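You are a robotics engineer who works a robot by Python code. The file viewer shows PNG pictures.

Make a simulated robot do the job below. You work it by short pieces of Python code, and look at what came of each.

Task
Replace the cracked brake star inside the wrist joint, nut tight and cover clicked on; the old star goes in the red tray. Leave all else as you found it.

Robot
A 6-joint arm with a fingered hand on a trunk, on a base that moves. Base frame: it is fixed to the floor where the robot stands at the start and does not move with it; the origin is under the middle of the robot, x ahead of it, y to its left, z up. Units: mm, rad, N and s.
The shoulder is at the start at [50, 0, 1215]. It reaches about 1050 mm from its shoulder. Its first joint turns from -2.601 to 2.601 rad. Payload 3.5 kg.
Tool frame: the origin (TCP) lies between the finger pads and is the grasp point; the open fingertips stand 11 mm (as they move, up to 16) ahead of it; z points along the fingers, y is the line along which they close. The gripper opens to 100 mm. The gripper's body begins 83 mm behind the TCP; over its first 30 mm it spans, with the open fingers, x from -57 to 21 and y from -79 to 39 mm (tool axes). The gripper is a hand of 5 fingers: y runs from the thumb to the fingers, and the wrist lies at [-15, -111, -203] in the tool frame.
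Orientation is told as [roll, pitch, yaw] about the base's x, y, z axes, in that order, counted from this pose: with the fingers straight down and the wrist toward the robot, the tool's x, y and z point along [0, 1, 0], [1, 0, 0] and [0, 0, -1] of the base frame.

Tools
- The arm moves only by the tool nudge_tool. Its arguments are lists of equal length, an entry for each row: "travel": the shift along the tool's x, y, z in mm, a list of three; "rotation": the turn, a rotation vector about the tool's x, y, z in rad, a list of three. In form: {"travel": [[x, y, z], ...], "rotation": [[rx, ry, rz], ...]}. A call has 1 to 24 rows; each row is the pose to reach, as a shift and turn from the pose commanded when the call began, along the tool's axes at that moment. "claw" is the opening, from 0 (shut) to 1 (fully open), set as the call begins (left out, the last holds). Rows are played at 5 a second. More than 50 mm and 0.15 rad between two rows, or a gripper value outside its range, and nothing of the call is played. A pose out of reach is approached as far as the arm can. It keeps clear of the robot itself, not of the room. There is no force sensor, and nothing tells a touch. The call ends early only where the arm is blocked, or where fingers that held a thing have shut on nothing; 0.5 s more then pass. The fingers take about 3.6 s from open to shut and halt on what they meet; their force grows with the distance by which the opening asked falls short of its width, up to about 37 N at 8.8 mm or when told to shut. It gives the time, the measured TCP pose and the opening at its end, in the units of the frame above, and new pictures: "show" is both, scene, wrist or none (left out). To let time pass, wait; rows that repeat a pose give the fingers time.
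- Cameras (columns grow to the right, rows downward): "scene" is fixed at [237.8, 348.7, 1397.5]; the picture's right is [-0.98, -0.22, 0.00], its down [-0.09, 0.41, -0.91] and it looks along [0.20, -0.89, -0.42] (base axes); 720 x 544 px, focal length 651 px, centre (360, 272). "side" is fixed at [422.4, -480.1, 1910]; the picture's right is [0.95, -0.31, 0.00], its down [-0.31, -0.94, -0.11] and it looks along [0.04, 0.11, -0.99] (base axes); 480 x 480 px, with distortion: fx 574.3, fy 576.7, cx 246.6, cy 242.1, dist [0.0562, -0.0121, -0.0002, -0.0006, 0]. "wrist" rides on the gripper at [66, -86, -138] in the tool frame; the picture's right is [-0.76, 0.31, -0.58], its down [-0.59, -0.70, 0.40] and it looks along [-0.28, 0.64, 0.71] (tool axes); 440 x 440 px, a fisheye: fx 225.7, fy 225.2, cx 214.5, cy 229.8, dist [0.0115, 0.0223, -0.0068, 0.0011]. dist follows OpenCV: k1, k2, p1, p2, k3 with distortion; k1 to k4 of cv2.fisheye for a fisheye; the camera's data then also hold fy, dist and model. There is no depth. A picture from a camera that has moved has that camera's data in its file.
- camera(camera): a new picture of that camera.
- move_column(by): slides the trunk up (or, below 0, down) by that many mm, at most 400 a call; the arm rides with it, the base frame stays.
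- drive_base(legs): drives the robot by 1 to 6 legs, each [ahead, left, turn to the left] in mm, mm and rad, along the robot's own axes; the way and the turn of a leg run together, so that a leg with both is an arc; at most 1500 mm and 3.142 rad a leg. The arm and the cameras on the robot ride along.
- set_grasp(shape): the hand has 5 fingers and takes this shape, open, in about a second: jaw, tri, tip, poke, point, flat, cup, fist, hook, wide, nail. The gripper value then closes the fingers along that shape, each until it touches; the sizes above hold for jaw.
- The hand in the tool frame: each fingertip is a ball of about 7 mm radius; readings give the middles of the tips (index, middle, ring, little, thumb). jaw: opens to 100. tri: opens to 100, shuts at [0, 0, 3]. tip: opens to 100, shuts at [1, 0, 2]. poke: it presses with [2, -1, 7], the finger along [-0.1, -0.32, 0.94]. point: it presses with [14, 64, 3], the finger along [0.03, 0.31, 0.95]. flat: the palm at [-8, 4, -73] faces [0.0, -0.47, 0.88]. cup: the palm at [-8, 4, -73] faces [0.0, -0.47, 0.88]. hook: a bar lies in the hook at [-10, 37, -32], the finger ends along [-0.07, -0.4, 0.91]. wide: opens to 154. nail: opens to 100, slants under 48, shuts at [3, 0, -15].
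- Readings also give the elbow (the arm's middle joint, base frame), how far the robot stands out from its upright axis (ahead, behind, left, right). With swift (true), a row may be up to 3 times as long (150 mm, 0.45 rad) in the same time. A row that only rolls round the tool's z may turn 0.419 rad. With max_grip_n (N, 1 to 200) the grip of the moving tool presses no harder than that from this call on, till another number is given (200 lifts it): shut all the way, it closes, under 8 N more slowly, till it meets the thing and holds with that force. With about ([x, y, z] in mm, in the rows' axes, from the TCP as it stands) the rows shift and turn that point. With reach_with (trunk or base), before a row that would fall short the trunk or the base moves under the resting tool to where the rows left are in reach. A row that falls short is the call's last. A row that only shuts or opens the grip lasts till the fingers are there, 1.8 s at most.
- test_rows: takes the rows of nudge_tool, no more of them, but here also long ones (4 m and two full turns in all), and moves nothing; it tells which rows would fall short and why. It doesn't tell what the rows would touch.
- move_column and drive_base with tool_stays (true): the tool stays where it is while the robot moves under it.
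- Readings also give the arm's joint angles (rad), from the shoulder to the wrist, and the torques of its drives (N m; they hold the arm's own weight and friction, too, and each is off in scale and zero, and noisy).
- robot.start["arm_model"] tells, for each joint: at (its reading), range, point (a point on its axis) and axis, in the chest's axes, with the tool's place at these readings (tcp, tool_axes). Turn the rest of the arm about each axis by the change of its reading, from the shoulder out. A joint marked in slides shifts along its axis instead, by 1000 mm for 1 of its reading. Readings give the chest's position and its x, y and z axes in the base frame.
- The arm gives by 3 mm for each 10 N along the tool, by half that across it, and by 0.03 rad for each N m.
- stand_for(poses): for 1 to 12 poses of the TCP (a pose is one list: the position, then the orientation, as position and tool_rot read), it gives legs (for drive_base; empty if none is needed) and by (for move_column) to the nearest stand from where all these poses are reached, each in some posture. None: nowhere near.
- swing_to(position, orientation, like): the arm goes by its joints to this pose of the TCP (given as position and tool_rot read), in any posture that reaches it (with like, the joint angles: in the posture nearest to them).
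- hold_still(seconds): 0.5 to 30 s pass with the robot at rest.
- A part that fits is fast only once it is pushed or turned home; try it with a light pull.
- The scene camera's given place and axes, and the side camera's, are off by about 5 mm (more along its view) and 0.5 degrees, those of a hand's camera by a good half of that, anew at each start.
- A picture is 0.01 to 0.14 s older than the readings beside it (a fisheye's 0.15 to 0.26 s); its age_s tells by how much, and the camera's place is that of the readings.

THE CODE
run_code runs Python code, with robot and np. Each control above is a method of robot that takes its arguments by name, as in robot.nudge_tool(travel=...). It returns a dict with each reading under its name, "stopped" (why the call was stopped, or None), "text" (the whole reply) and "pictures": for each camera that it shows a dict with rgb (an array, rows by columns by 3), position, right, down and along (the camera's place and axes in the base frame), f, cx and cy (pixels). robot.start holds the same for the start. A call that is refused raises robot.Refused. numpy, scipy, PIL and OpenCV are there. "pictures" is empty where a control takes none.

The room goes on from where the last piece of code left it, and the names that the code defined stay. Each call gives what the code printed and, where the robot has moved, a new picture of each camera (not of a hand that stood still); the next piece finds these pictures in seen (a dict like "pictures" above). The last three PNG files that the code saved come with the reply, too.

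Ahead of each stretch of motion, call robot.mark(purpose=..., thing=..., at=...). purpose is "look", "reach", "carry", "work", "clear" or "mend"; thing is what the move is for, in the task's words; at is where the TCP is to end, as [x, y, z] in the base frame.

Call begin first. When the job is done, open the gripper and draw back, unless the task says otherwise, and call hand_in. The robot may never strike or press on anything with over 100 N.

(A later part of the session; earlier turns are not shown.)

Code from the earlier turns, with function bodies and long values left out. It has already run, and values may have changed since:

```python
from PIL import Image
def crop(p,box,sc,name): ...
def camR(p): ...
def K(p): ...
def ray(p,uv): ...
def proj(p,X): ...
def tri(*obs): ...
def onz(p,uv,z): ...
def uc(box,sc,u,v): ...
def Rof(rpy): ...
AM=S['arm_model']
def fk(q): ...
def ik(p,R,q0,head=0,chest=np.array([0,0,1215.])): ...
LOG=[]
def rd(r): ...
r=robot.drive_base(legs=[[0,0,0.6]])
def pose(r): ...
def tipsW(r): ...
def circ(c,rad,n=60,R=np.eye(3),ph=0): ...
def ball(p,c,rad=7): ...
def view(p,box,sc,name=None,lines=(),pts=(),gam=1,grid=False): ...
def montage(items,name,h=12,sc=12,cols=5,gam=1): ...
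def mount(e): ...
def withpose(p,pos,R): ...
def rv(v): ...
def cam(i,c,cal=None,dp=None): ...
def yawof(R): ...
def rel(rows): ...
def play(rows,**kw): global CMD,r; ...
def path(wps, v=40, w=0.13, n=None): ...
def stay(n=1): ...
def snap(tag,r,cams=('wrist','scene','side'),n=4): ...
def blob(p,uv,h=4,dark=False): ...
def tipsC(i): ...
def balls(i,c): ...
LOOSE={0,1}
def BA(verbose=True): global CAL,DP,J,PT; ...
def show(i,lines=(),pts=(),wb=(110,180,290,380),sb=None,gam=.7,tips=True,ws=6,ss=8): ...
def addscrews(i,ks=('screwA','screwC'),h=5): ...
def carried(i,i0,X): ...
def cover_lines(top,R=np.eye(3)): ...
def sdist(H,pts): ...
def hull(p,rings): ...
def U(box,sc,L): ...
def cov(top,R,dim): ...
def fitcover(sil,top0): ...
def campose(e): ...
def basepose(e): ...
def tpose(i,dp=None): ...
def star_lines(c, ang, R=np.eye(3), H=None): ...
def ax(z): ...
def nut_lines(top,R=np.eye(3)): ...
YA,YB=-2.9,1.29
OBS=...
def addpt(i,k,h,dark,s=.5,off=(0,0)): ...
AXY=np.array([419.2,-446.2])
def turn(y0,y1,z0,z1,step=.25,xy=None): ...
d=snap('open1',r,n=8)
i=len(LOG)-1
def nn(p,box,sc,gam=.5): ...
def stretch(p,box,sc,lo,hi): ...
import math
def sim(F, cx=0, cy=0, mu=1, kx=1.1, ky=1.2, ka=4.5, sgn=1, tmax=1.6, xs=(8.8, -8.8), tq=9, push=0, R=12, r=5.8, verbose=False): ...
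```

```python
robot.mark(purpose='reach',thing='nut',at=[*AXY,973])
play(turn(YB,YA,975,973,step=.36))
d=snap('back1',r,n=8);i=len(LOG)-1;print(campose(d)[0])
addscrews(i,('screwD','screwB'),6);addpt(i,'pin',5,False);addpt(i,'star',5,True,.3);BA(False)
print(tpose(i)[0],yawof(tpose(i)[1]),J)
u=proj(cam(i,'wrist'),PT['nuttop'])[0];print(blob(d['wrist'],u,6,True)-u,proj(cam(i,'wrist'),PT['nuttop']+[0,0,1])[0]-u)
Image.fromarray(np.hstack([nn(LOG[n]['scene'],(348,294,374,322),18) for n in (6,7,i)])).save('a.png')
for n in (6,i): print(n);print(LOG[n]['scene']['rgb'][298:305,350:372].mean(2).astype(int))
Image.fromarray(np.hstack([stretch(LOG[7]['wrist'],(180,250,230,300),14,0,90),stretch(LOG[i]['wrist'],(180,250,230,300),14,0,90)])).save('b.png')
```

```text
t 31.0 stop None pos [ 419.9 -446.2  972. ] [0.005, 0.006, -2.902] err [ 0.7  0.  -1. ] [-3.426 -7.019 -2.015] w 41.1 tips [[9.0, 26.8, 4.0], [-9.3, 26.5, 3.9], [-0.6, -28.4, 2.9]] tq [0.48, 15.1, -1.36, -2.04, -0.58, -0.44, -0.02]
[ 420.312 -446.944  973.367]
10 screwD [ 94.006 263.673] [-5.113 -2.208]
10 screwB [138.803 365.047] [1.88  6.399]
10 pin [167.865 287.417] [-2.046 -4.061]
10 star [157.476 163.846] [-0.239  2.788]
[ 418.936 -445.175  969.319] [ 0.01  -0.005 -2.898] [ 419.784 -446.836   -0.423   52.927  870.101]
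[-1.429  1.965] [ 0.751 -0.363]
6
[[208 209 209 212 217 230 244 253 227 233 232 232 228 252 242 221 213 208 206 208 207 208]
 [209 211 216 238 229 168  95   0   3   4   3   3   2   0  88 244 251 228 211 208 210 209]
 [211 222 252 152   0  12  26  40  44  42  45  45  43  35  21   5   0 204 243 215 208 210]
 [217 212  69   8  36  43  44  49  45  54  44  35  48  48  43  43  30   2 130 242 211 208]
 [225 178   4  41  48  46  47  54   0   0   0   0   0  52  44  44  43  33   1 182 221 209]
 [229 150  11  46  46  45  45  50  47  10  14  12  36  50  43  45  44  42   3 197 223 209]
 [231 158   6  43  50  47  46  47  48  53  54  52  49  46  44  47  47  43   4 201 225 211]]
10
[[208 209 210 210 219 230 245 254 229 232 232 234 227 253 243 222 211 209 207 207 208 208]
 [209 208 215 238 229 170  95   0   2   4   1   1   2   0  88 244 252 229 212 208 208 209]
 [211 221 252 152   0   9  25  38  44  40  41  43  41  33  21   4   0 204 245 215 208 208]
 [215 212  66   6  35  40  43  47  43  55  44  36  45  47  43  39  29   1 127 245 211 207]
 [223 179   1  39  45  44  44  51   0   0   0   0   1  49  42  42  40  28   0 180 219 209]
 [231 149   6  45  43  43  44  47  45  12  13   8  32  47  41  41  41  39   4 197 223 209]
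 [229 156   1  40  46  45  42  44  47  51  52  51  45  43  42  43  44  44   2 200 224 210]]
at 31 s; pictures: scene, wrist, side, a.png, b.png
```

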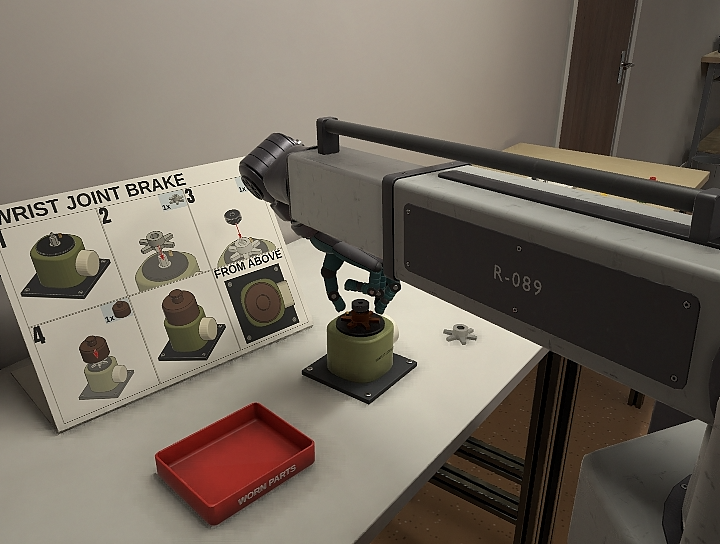

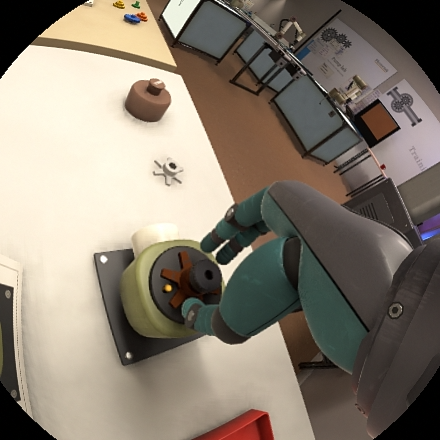

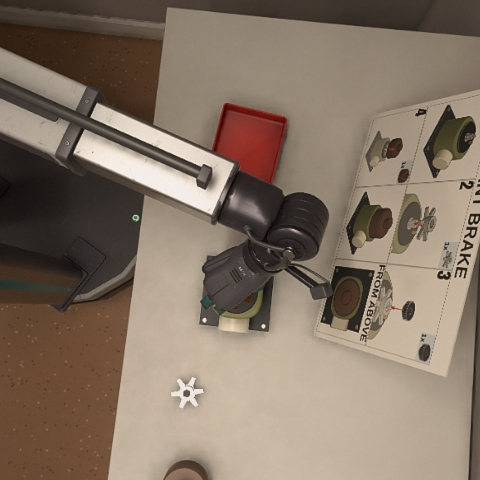

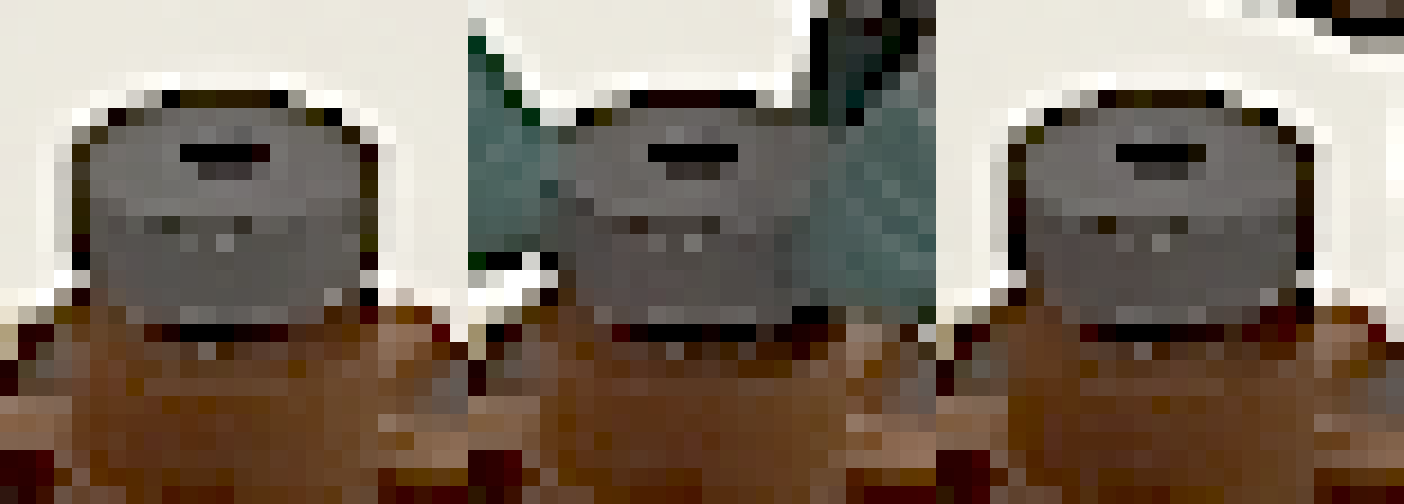

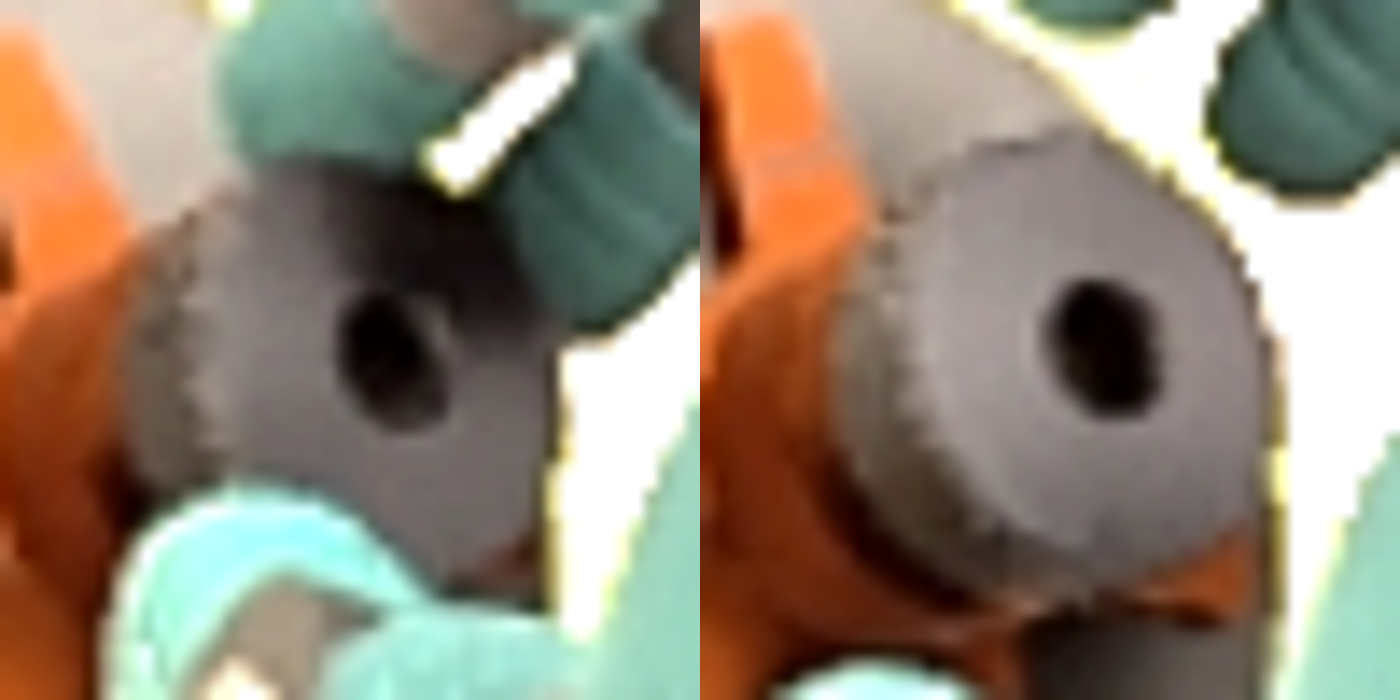

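```python
OBS=[o for o in OBS if o[0] not in (8,10)];LOOSE|={6};BA(False);print(J)
def at(y,z,dx=0,dy=0,xy=None):
    R=Rof([0,0,y]);return (np.r_[AXY if xy is None else xy,z]+R@[dx,dy,0],R)
robot.mark(purpose='work',thing='nut',at=[*AXY,973])
play(stay(1),claw=0)
d0=snap('grip2',r,n=1)
play([at(YA+.2*a,973,5.5*a) for a in (.3,.65,1)])
d=snap('push',r,n=2);i=len(LOG)-1;print(campose(d)[0])
Image.fromarray(np.hstack([nn(LOG[n]['scene'],(340,290,382,326),12) for n in (10,i-1,i)])).save('a.png')
view(cam(i,'wrist'),(150,225,250,325),9,'b.png',gam=.5)
```

```text
[ 419.444 -446.688   -0.422   52.793  869.424]
t 33.1 stop None pos [ 421.2 -445.9  971.1] [0.0, 0.002, -2.895] err [ 2.   0.3 -1.9] [ 0.483 -1.941  5.   ] w 15.1 tips [[11.0, 14.0, 4.0], [-14.9, 10.2, 2.3], [-0.2, -15.7, 1.9]] tq [0.97, 15.75, -1.37, -4.48, -1.08, -0.99, 0.0]
t 34.1 stop None pos [ 419.6 -443.2  972. ] [-0.007, -0.003, -2.712] err [-1.951  7.972 -1.   ] [  5.081   5.674 -12.01 ] w 11.9 tips [[9.8, 14.7, 4.8], [-9.9, 10.1, 2.9], [4.3, -15.4, 1.9]] tq [5.13, 19.94, -1.06, 16.24, -3.56, 4.24, 0.58]
[ 420.899 -443.741  973.619]
at 34 s; pictures: scene, wrist, side, a.png, b.png
```

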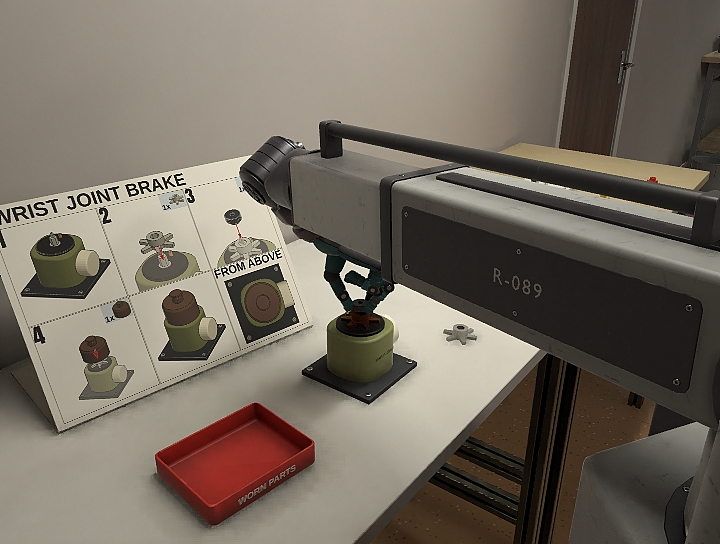

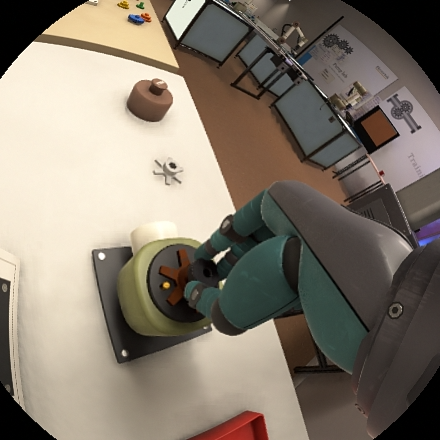

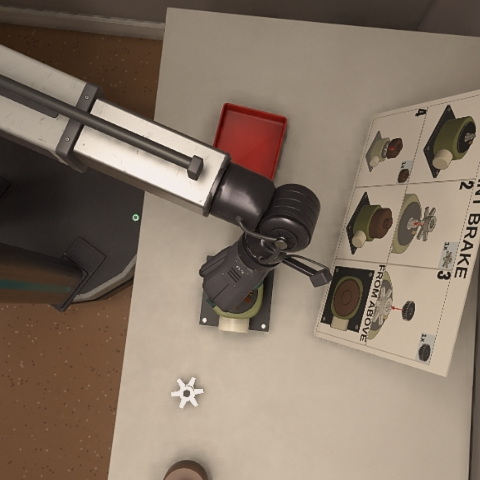

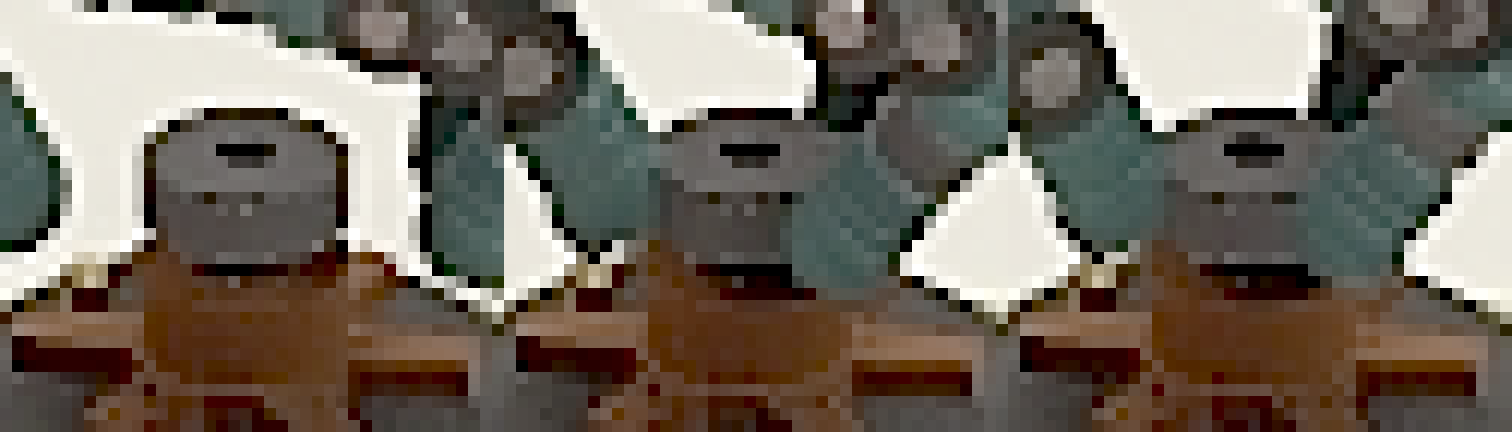

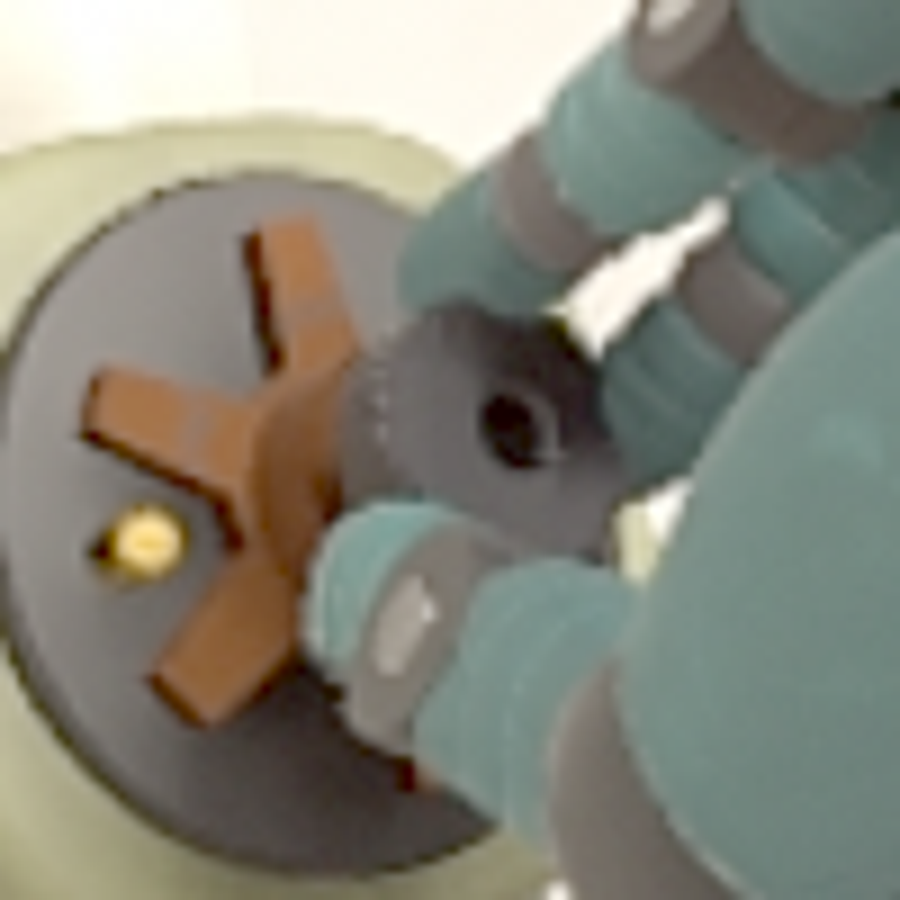

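```python
for n in (11,12):
    addscrews(n,('screwD','screwB'),7);addpt(n,'pin',6,False);addpt(n,'star',6,True,.3)
BA(False)
for n in (11,12): print(n,tpose(n)[0],yawof(tpose(n)[1]),tpose(n)[1].T@(ax(970)-tpose(n)[0]),LOG[n]['r']['fingertips'])
Image.fromarray(np.hstack([view(cam(n,'wrist'),(170,225,250,315),7,None,balls(n,'wrist')+nut_lines(PT['nuttop'])[1:3],gam=.5) for n in (7,11,12)])).save('a.png')
Image.fromarray(np.hstack([view(cam(n,'scene'),(335,280,387,330),10,None,balls(n,'scene'),gam=.5) for n in (7,11,12)])).save('b.png')
for n in (7,10,11,12): print(n);print(LOG[n]['scene']['rgb'][[299,300,302,303,305,306,307,311,312],353:366].mean(2).astype(int))
```

```text
11 screwD [ 98.548 264.704] [-1.146  0.144]
11 screwB [135.107 358.154] [-2.15   0.579]
11 pin [169.821 289.976] [-1.233  0.292]
11 star [157.485 160.037] [-0.806 -0.434]
12 screwD [101.116 254.971] [-2.318  1.69 ]
12 screwB [123.617 352.864] [1.371 2.158]
12 pin [165.908 284.609] [0.126 1.74 ]
12 star [172.09  166.333] [-5.066 -1.29 ]
11 [ 420.605 -445.71   971.436] [-0.     0.003 -2.894] [0.845 0.988 1.433] [[11.0, 14.0, 4.0], [-14.9, 10.2, 2.3], [-23.2, -18.2, -46.3], [-32.2, -17.3, -55.0], [-0.2, -15.7, 1.9]]
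12 [ 419.844 -443.621  972.371] [-0.007 -0.005 -2.739] [2.92  1.209 2.357] [[9.8, 14.7, 4.8], [-9.9, 10.1, 2.9], [-23.5, -19.0, -53.2], [-31.6, -17.1, -61.7], [4.3, -15.4, 1.9]]
7
[[243 223 170  94   0   0   0   0   0   0   0  93 223]
 [168   0   5  21  34  40  38  40  39  34  22  12   9]
 [ 39  40  37  39  46   0   0   0   0   0  39  34  32]
 [ 40  39  40  37  41  41   8  10   6  27  39  34  32]
 [ 18  14  38  45  47  45  44  43  40  39  32  31  33]
 [ 19  22  18  13   4  16  17  17   7  30  35  26  20]
 [ 19  21  20  25  26  37  20  51  22  22  18  21  15]
 [ 16  13  36  22  24  42  37  31  30  35  37  23  22]
 [ 16  15  14   3   0   0   0   0   0   0   0   6   0]]
10
[[238 229 170  95   0   2   4   1   1   2   0  88 244]
 [152   0   9  25  38  44  40  41  43  41  33  21   4]
 [ 39  45  44  44  51   0   0   0   0   1  49  42  42]
 [ 45  43  43  44  47  45  12  13   8  32  47  41  41]
 [ 23  33  47  51  52  49  49  48  49  45  45  46  39]
 [ 20  18  27  13   2  19  22  20   6  31  33  24  30]
 [ 22  22  21  22  22  33  20  52  23  23  23  24  25]
 [ 17  13  25  20  22  40  37  30  30  40  20  21  13]
 [ 18  16  14   3   0   0   0   0   0   0   1   6   3]]
11
[[241 223 170  94   0   0   1   0   0   0   0 124   0]
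 [160   0   4  22  35  38  38  35  33  32  21  21  26]
 [ 47  41  37  37  48   0   0   0   0   0  40  34  32]
 [ 39  40  38  38  43  44   6   9   5  26  39  33  36]
 [ 12  12  39  50  48  46  44  42  43  42  36  35  32]
 [ 13  19  15  13   2  17  20  17   3  12   0  11  27]
 [ 12  19  17  22  22  30  14  35  14  14  11  28  27]
 [ 14  11  35  18  19  34  28  21  20  23  16  30  29]
 [ 16  13  15   2   0   0   0   0   0   0   0  31  27]]
12
[[243 223 170  93   0   0   0   0   0   0   0 128   0]
 [165   0   3  18  32  39  39  41  34  30  21  20  27]
 [ 33  40  39  40  48   0   0   0   0   0  37  34  25]
 [ 37  41  38  38  42  42   6   9   7  25  37  34  27]
 [ 13  16  39  46  46  43  43  39  40  39  35  32  31]
 [ 19  19  17  12   2  17  20  14  20   4   3  20  28]
 [ 19  20  19  23  20  34  21  23  22  27  26  31  26]
 [ 15  11  34  34  18  45  33  27  28  36  33  23  25]
 [ 17  13  14   2   0   0   0   0   0   0   0   0  24]]
at 34 s; pictures: a.png, b.png
```

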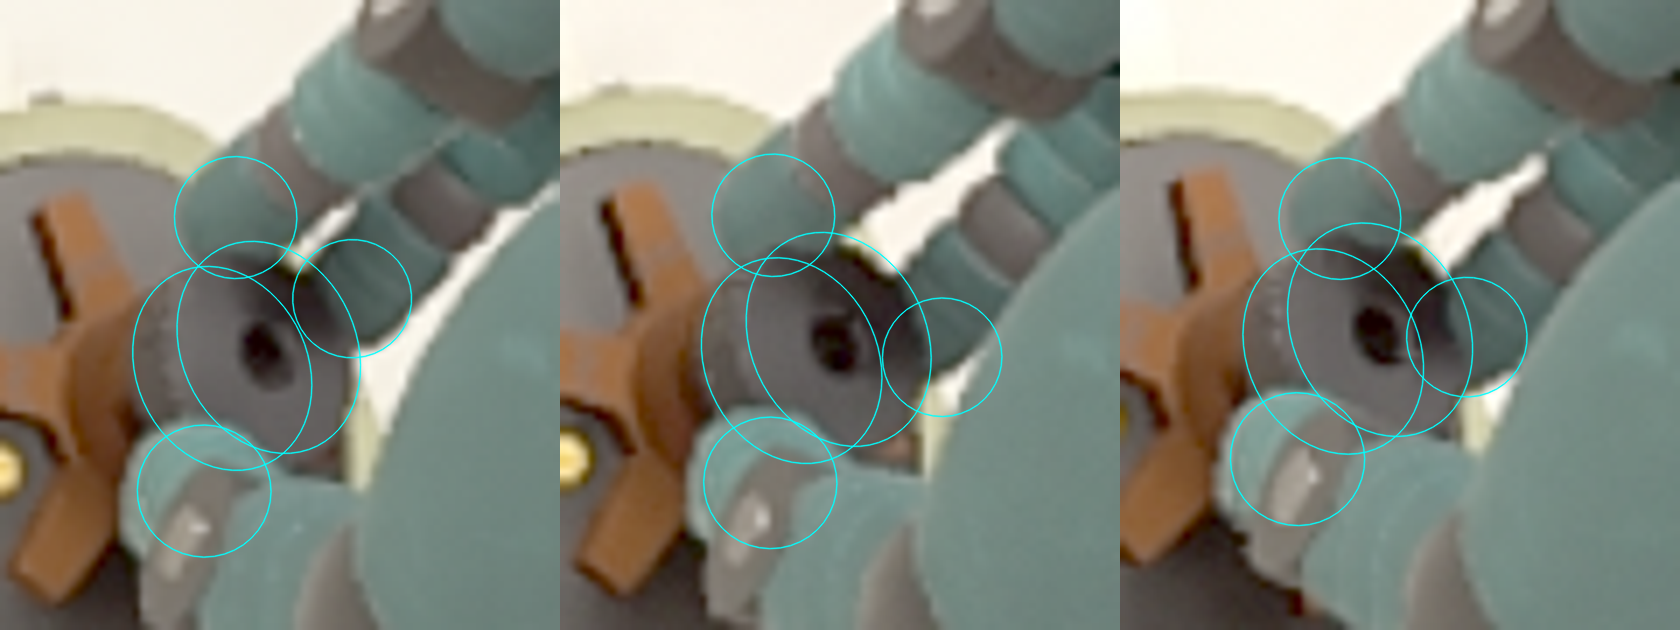

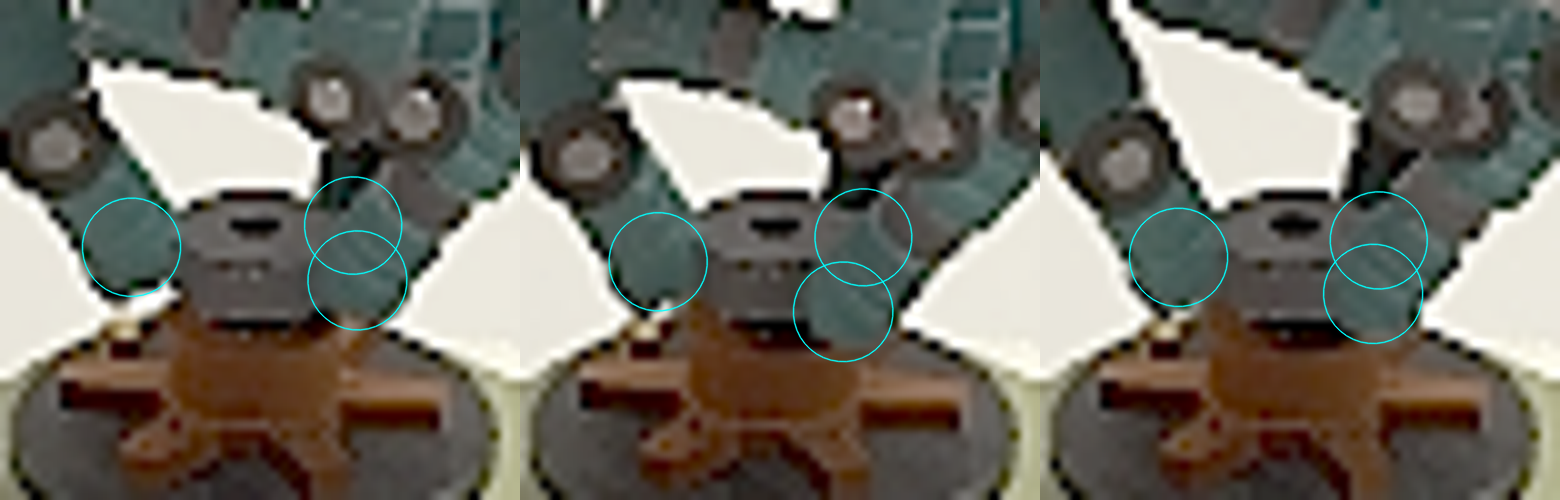

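```python
OBS=[o for o in OBS if o[0]!=12];BA(False)
def circum(r):
    T=np.array(r['fingertips'])[[0,1,4],:2];c=np.linalg.solve(2*(T[1:]-T[0]),(T[1:]**2).sum(1)-(T[0]**2).sum());v=T-c
    print('centre',c,'R',np.linalg.norm(v[0]).round(1),'angles',np.degrees(np.arctan2(v[:,0],np.abs(v[:,1]))).round(0))
def knurl(*ns):
    for n in ns: print(n);print(LOG[n]['scene']['rgb'][[298,299,300,301,302,303,305,306,307,311,312],351:368].mean(2).astype(int))
play([at(YA+.2+.15*a,973,5.5+5.5*a) for a in (.3,.65,1)]);circum(r)
d=snap('push2',r,n=2);i=len(LOG)-1;knurl(i)
Image.fromarray(np.hstack([nn(LOG[n]['scene'],(340,290,382,326),12) for n in (10,i-1,i)])).save('a.png')
view(cam(i,'wrist'),(150,225,250,325),9,'b.png',gam=.5);
```

```text
t 35.0 stop None pos [ 419.7 -443.4  971.9] [-0.013, -0.002, -2.569] err [-5.635 11.931 -1.1  ] [  9.76    8.818 -19.013] w 11.8 tips [[7.1, 17.2, 3.6], [-11.1, 8.5, 2.1], [6.5, -14.7, 1.6]] tq [3.76, 24.21, -1.19, 34.19, -4.11, 8.92, 1.1]
centre [3.516 1.312] R 16.3 angles [ 13. -64.  11.]
13
[[255 216 210 218 231 246 253 230 233 233 233 230 254 255 160   0   7]
 [158 250 244 224 170  94   0   0   0   0   0   0   0 110 104   0   6]
 [  0 220 168   0   3  17  31  38  41  37  35  31  19  15  15   7   0]
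 [ 14   0  14  25  33  38  42  31  11   9  22  34  35  33  32  37  30]
 [ 23  22  28  39  38  38  45   0   0   0   0   0  37  33  25  28  28]
 [ 30  23  39  37  36  39  40  41   5   9   6  23  38  33  28  34  24]
 [ 24  19  12  15  36  46  43  42  42  40  40  39  36  37  28  32  34]
 [ 27  19  17  18  15  14   2  16  19  16  22  10  11   8  27  29  32]
 [ 22  20  17  23  17  22  23  35  24  23  24  27  25  25  26  27  28]
 [ 25  14  15  12  33  34  20  46  34  27  30  41  22   0  34  30  29]
 [ 22  12  16  13  13   2   0   0   0   0   0   0   0   0   0  24  35]]
at 35 s; pictures: scene, wrist, side, a.png, b.png
```

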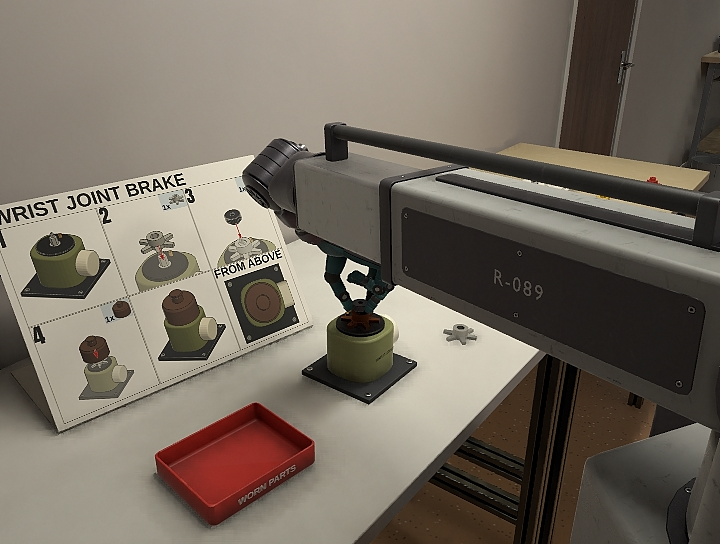

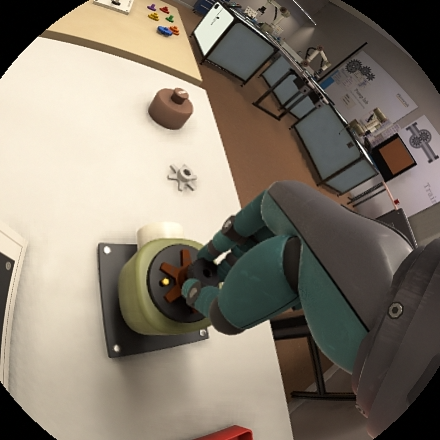

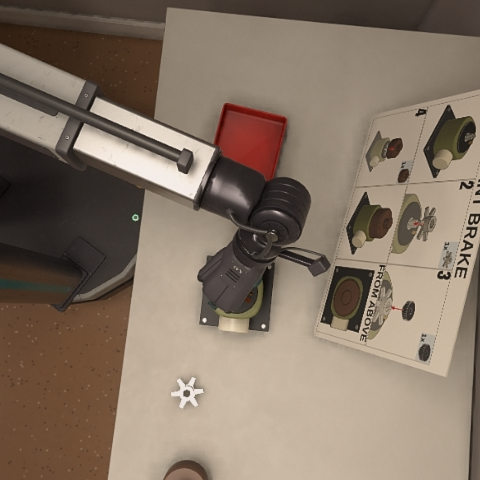

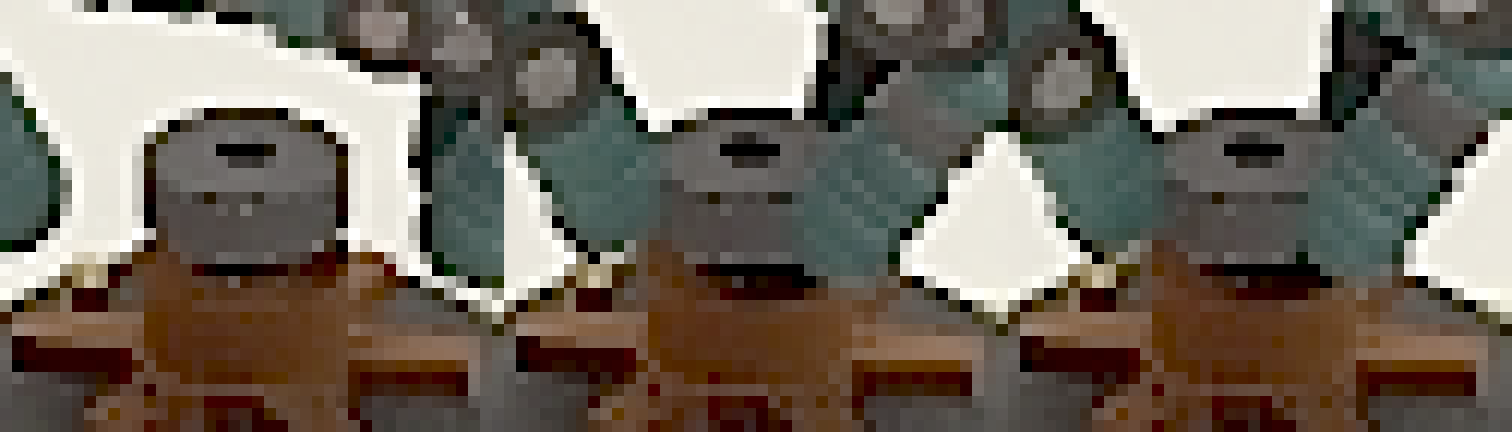

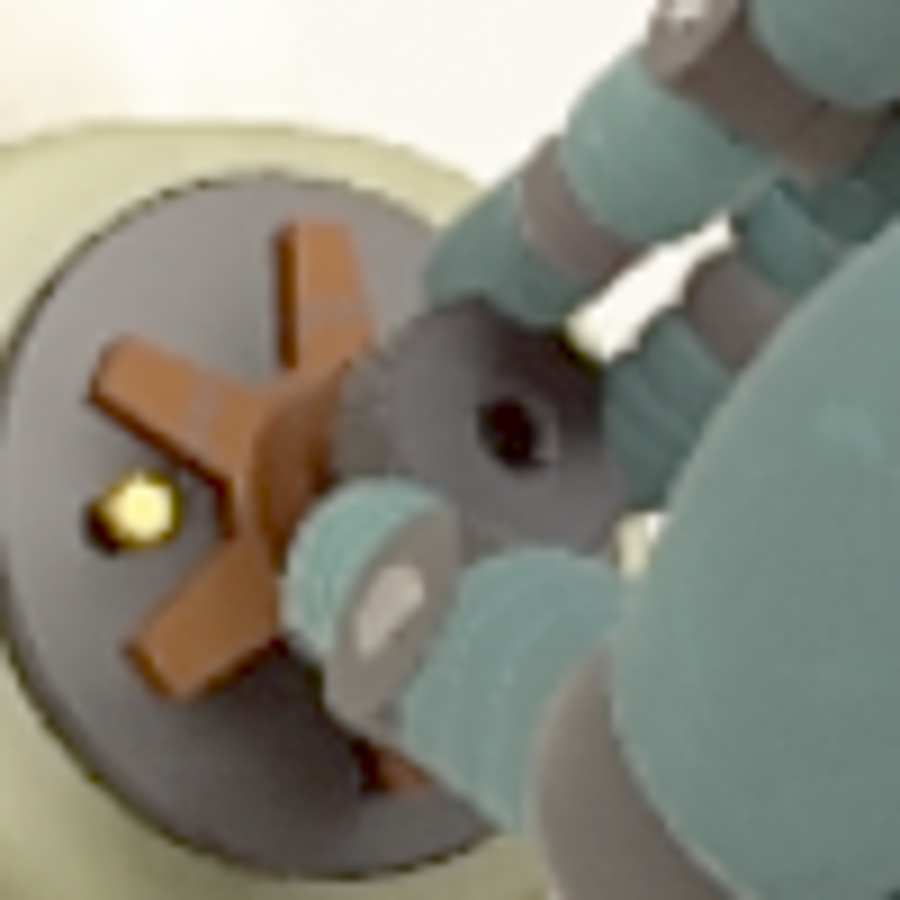

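```python
def jac(q,head=.61):
    R=np.eye(3);t=np.zeros(3);A=[]
    for i in range(7):
        a=np.array(AM['axis'][i]);pt=np.array(AM['point'][i]);dd=q[i]-AM['at'][i]
        if np.linalg.norm(a)<.5: continue
        a=a/np.linalg.norm(a);A.append((R@a,R@pt+t,AM['slides'][i]))
        if AM['slides'][i]: Ri=np.eye(3);ti=a*dd*1000
        else: Ri=rv(a*dd);ti=pt-Ri@pt
        t=R@ti+t;R=R@Ri
    p,Rt=fk(q)
    return np.array([np.r_[Rt.T@a,0,0,0] if s else np.r_[Rt.T@np.cross(a,p-o)/1000,Rt.T@a] for a,o,s in A])
TQ=[]
for k in range(3):
    h=robot.hold_still(seconds=.5);rd(h);TQ.append(h['joint torques'])
circum(h)
ix=[0,1,3,4,5,6]
Jm=jac(h['joint angles']);print(Jm)
dt=(np.mean(TQ,0)-np.array([.1,15.3,0,-1.3,-.62,-.45,-.05]))[ix];print(dt,np.linalg.solve(Jm,dt))
F,res,_,_=np.linalg.lstsq(Jm[:5,:3]/np.array([.7,.7,2,.2,.4])[:,None],dt[:5]/np.array([.7,.7,2,.2,.4]),rcond=None);print(F,Jm[:,:3]@F)
view(LOG[5]['wrist'],(255,20,385,110),10,'a.png');view(LOG[3]['wrist'],(260,90,420,235),8,'b.png');
```

```text
{'stopped': None, 'time': 35.5, 'position': [419.8, -443.4, 971.8], 'tool_rot': [-0.013, -0.002, -2.569], 'grip_width': 11.8, 'fingertips': [[7.1, 17.2, 3.6], [-11.1, 8.5, 2.1], [-22.9, -18.2, -54.7], [-31.1, -17.1, -62.5], [6.5, -14.7, 1.6]], 'joint angles': [1.319, 1.503, 0.0, 0.14, -0.621, -1.7, 1.833], 'joint torques': [3.7, 25.05, -1.11, 35.44, -4.03, 9.25, 1.07]}
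{'stopped': None, 'time': 36.0, 'position': [419.8, -443.4, 971.8], 'tool_rot': [-0.013, -0.002, -2.569], 'grip_width': 11.8, 'fingertips': [[7.1, 17.2, 3.6], [-11.1, 8.5, 2.1], [-22.9, -18.2, -54.7], [-31.1, -17.1, -62.5], [6.5, -14.7, 1.6]], 'joint angles': [1.319, 1.503, 0.0, 0.14, -0.621, -1.7, 1.833], 'joint torques': [3.8, 24.45, -1.31, 35.66, -4.0, 9.36, 1.11]}
{'stopped': None, 'time': 36.5, 'position': [419.8, -443.4, 971.8], 'tool_rot': [-0.013, -0.002, -2.569], 'grip_width': 11.8, 'fingertips': [[7.1, 17.2, 3.6], [-11.1, 8.5, 2.1], [-22.9, -18.2, -54.7], [-31.1, -17.1, -62.5], [6.5, -14.7, 1.6]], 'joint angles': [1.319, 1.503, 0.0, 0.14, -0.621, -1.7, 1.833], 'joint torques': [4.42, 24.41, -1.67, 35.44, -4.02, 9.36, 1.05]}
centre [3.516 1.312] R 16.3 angles [ 13. -64.  11.]
[[ 0.063  0.605  0.002  0.015 -0.004  1.   ]
 [ 0.225 -0.067 -0.602  0.283  0.959 -0.   ]
 [ 0.958 -0.283  0.052  0.     0.     0.   ]
 [-0.063 -0.194  0.111  0.958 -0.283  0.052]
 [ 0.221 -0.061  0.017  0.259  0.771 -0.581]
 [ 0.033  0.012 -0.009  0.     0.602  0.799]]
[ 3.873  9.337 36.813 -3.397  9.773  1.127] [39.557  3.854  0.32   0.113  0.876 -0.949]
[42.57   2.837 -0.329] [ 4.398  9.601 39.953 -3.273  9.233  1.451]
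at 36 s; pictures: scene, wrist, side, a.png, b.png
```

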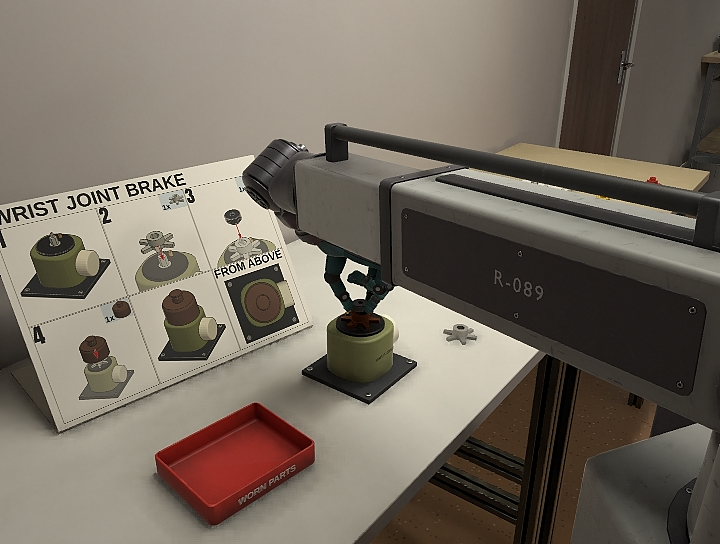

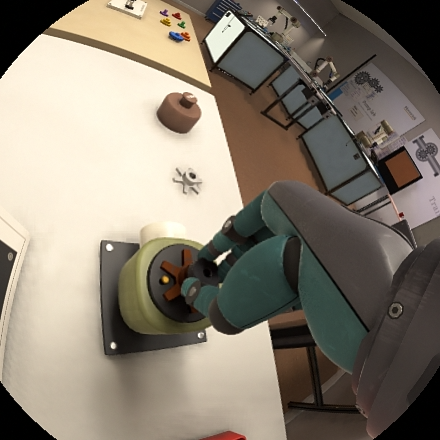

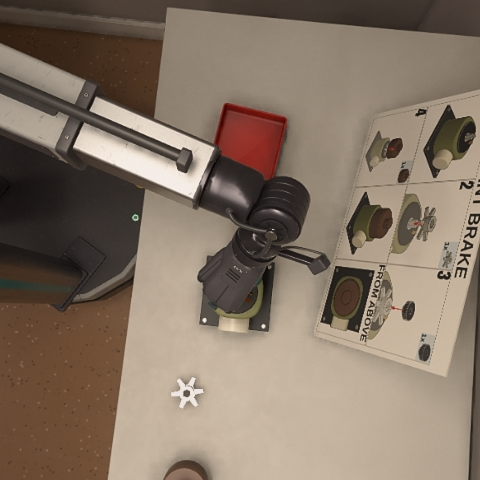

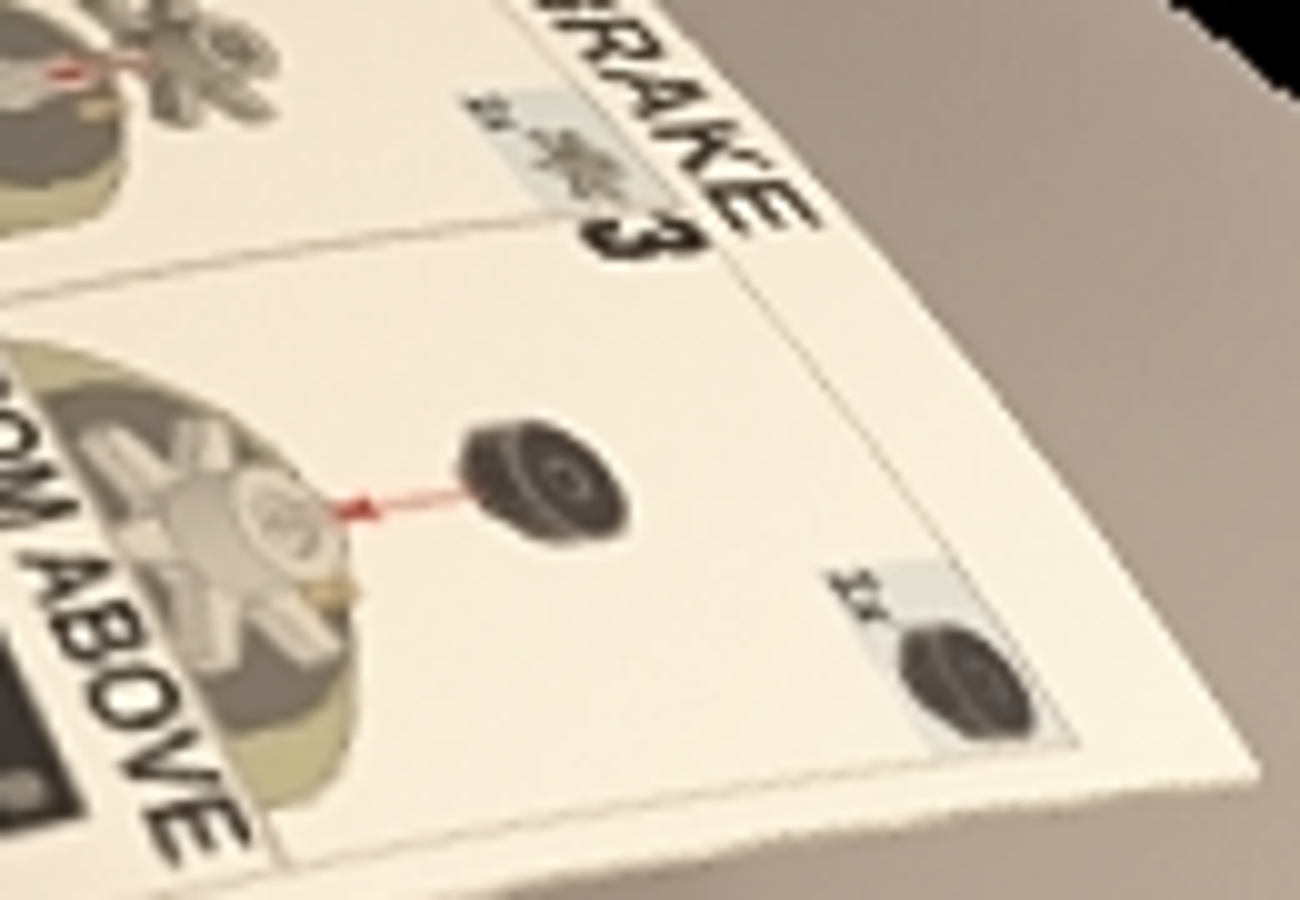

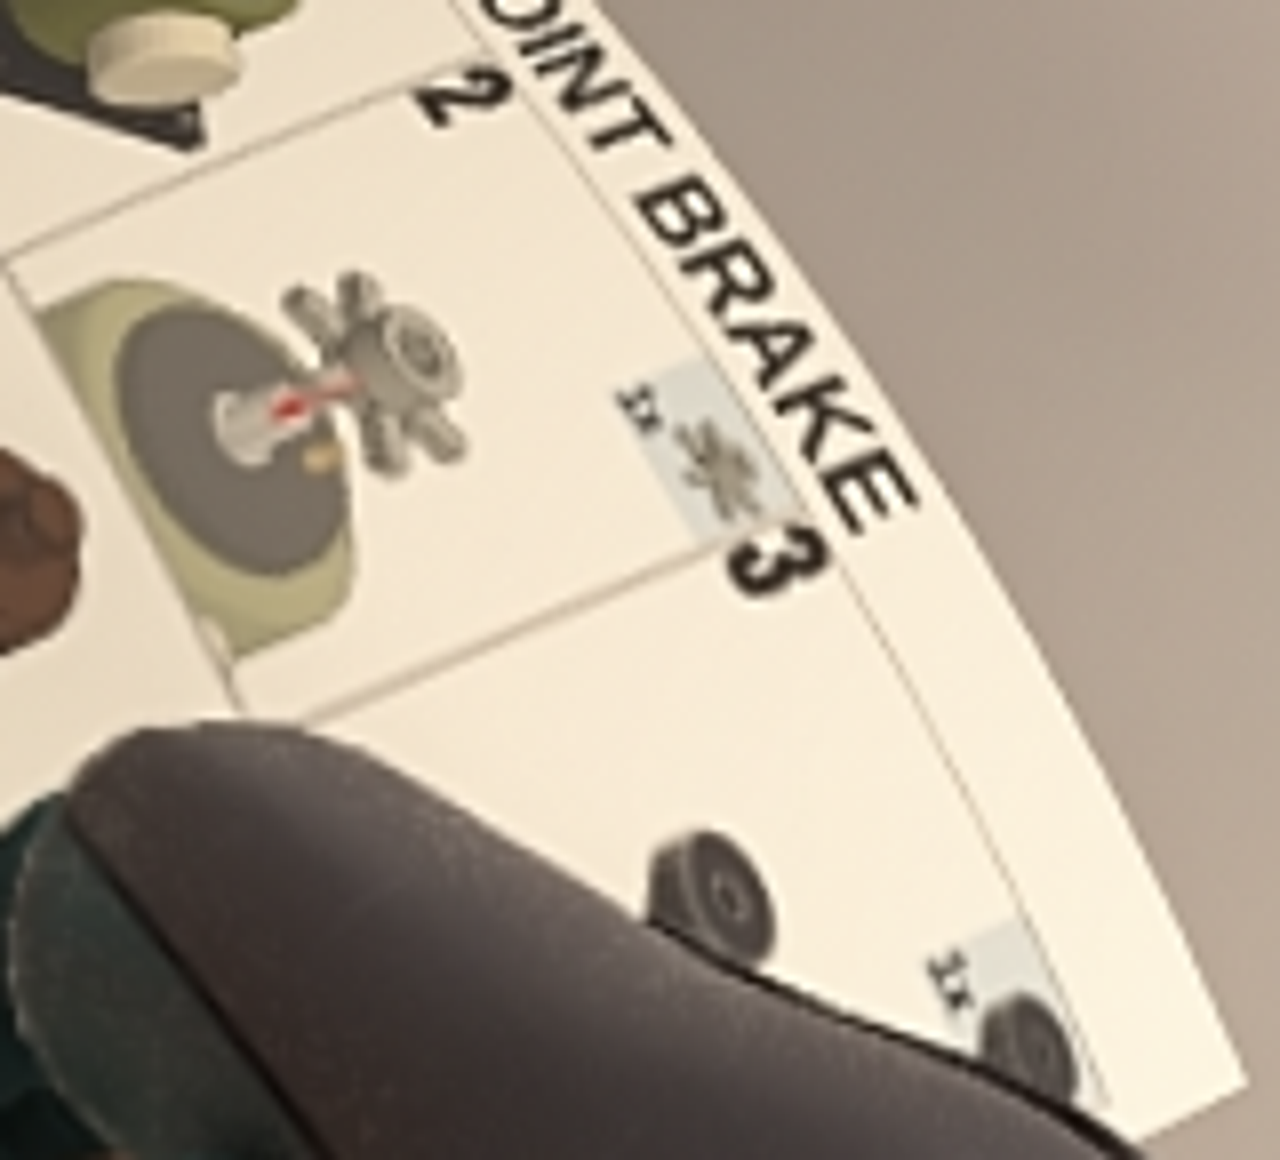

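```python
play([at(YA+.35-.4*a,973,11+3.5*a) for a in (.15,.4,.65,.87,1)]);circum(r)
def force(r,base):
    Jm=jac(r['joint angles']);dt=(np.array(r['joint torques'])-np.array(base))[ix];w=np.array([.7,.7,2,.2,.4])
    F=np.linalg.lstsq(Jm[:5,:3]/w[:,None],dt[:5]/w,rcond=None)[0];print('force on thing (tool axes)',F,'unscrew torque',((Jm[5,:3]@F-dt[5])/.8).round(2));return F
B29=[.1,15.3,0,-1.3,-.62,-.45,-.05];force(r,B29)
d=snap('push3',r,n=2);i=len(LOG)-1;knurl(i)
Image.fromarray(np.hstack([nn(LOG[n]['scene'],(340,290,382,326),12) for n in (10,i-1,i)])).save('a.png')
view(cam(i,'wrist'),(150,225,250,325),9,'b.png',gam=.5);
```

```text
t 37.9 stop None pos [ 419.1 -463.9  971.8] [-0.002, -0.001, -2.952] err [-2.861 -3.465 -1.2  ] [ 1.774  1.361 -2.001] w 10.2 tips [[6.3, 5.6, 0.9], [-9.0, 9.2, 2.0], [-0.3, 1.0, -4.9]] tq [-8.8, 17.39, -0.66, -2.63, 1.44, -1.2, -0.29]
centre [-0.973  9.001] R 8.0 angles [ 65. -89.   5.]
force on thing (tool axes) [ -8.677 -10.063  -4.607] unscrew torque -0.16
14
[[210 226 227   0   4  24  21  18  20  23  18  20  25  11   0   3   1]
 [206 212 254 193   0   3   5   3   6   5   4  12  11   9   4   1   0]
 [218 252 156   0   0   2   4   1   0   2   5  13  16  13  14  15  11]
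 [250  56   0   0  10   8   9  17  36  34  21  12  12  12  14  13  18]
 [175   0   0   4   7  12  12   0   0   0   0   9  12  13  15  13  18]
 [157   0   1  10  10   9   8   7   1   1   0   5  12  13  13  13  14]
 [162  11  29  37  17   7   7  12  16  20  19  16  14   8  24  25  32]
 [163   9  28  31  34  15   8  10   8   9   7  31  35  36  28  34  33]
 [155   4  31  30  29  30  32  44  32  31  32  30  27  29  29  31  40]
 [ 13  11  20  14  25  43  26  48  42  34  34  42  37  28  25   0   2]
 [ 33  18  21  18  18   3   0   0   0   0   0   1   1   7   2   4   4]]
at 38 s; pictures: scene, wrist, side, a.png, b.png
```

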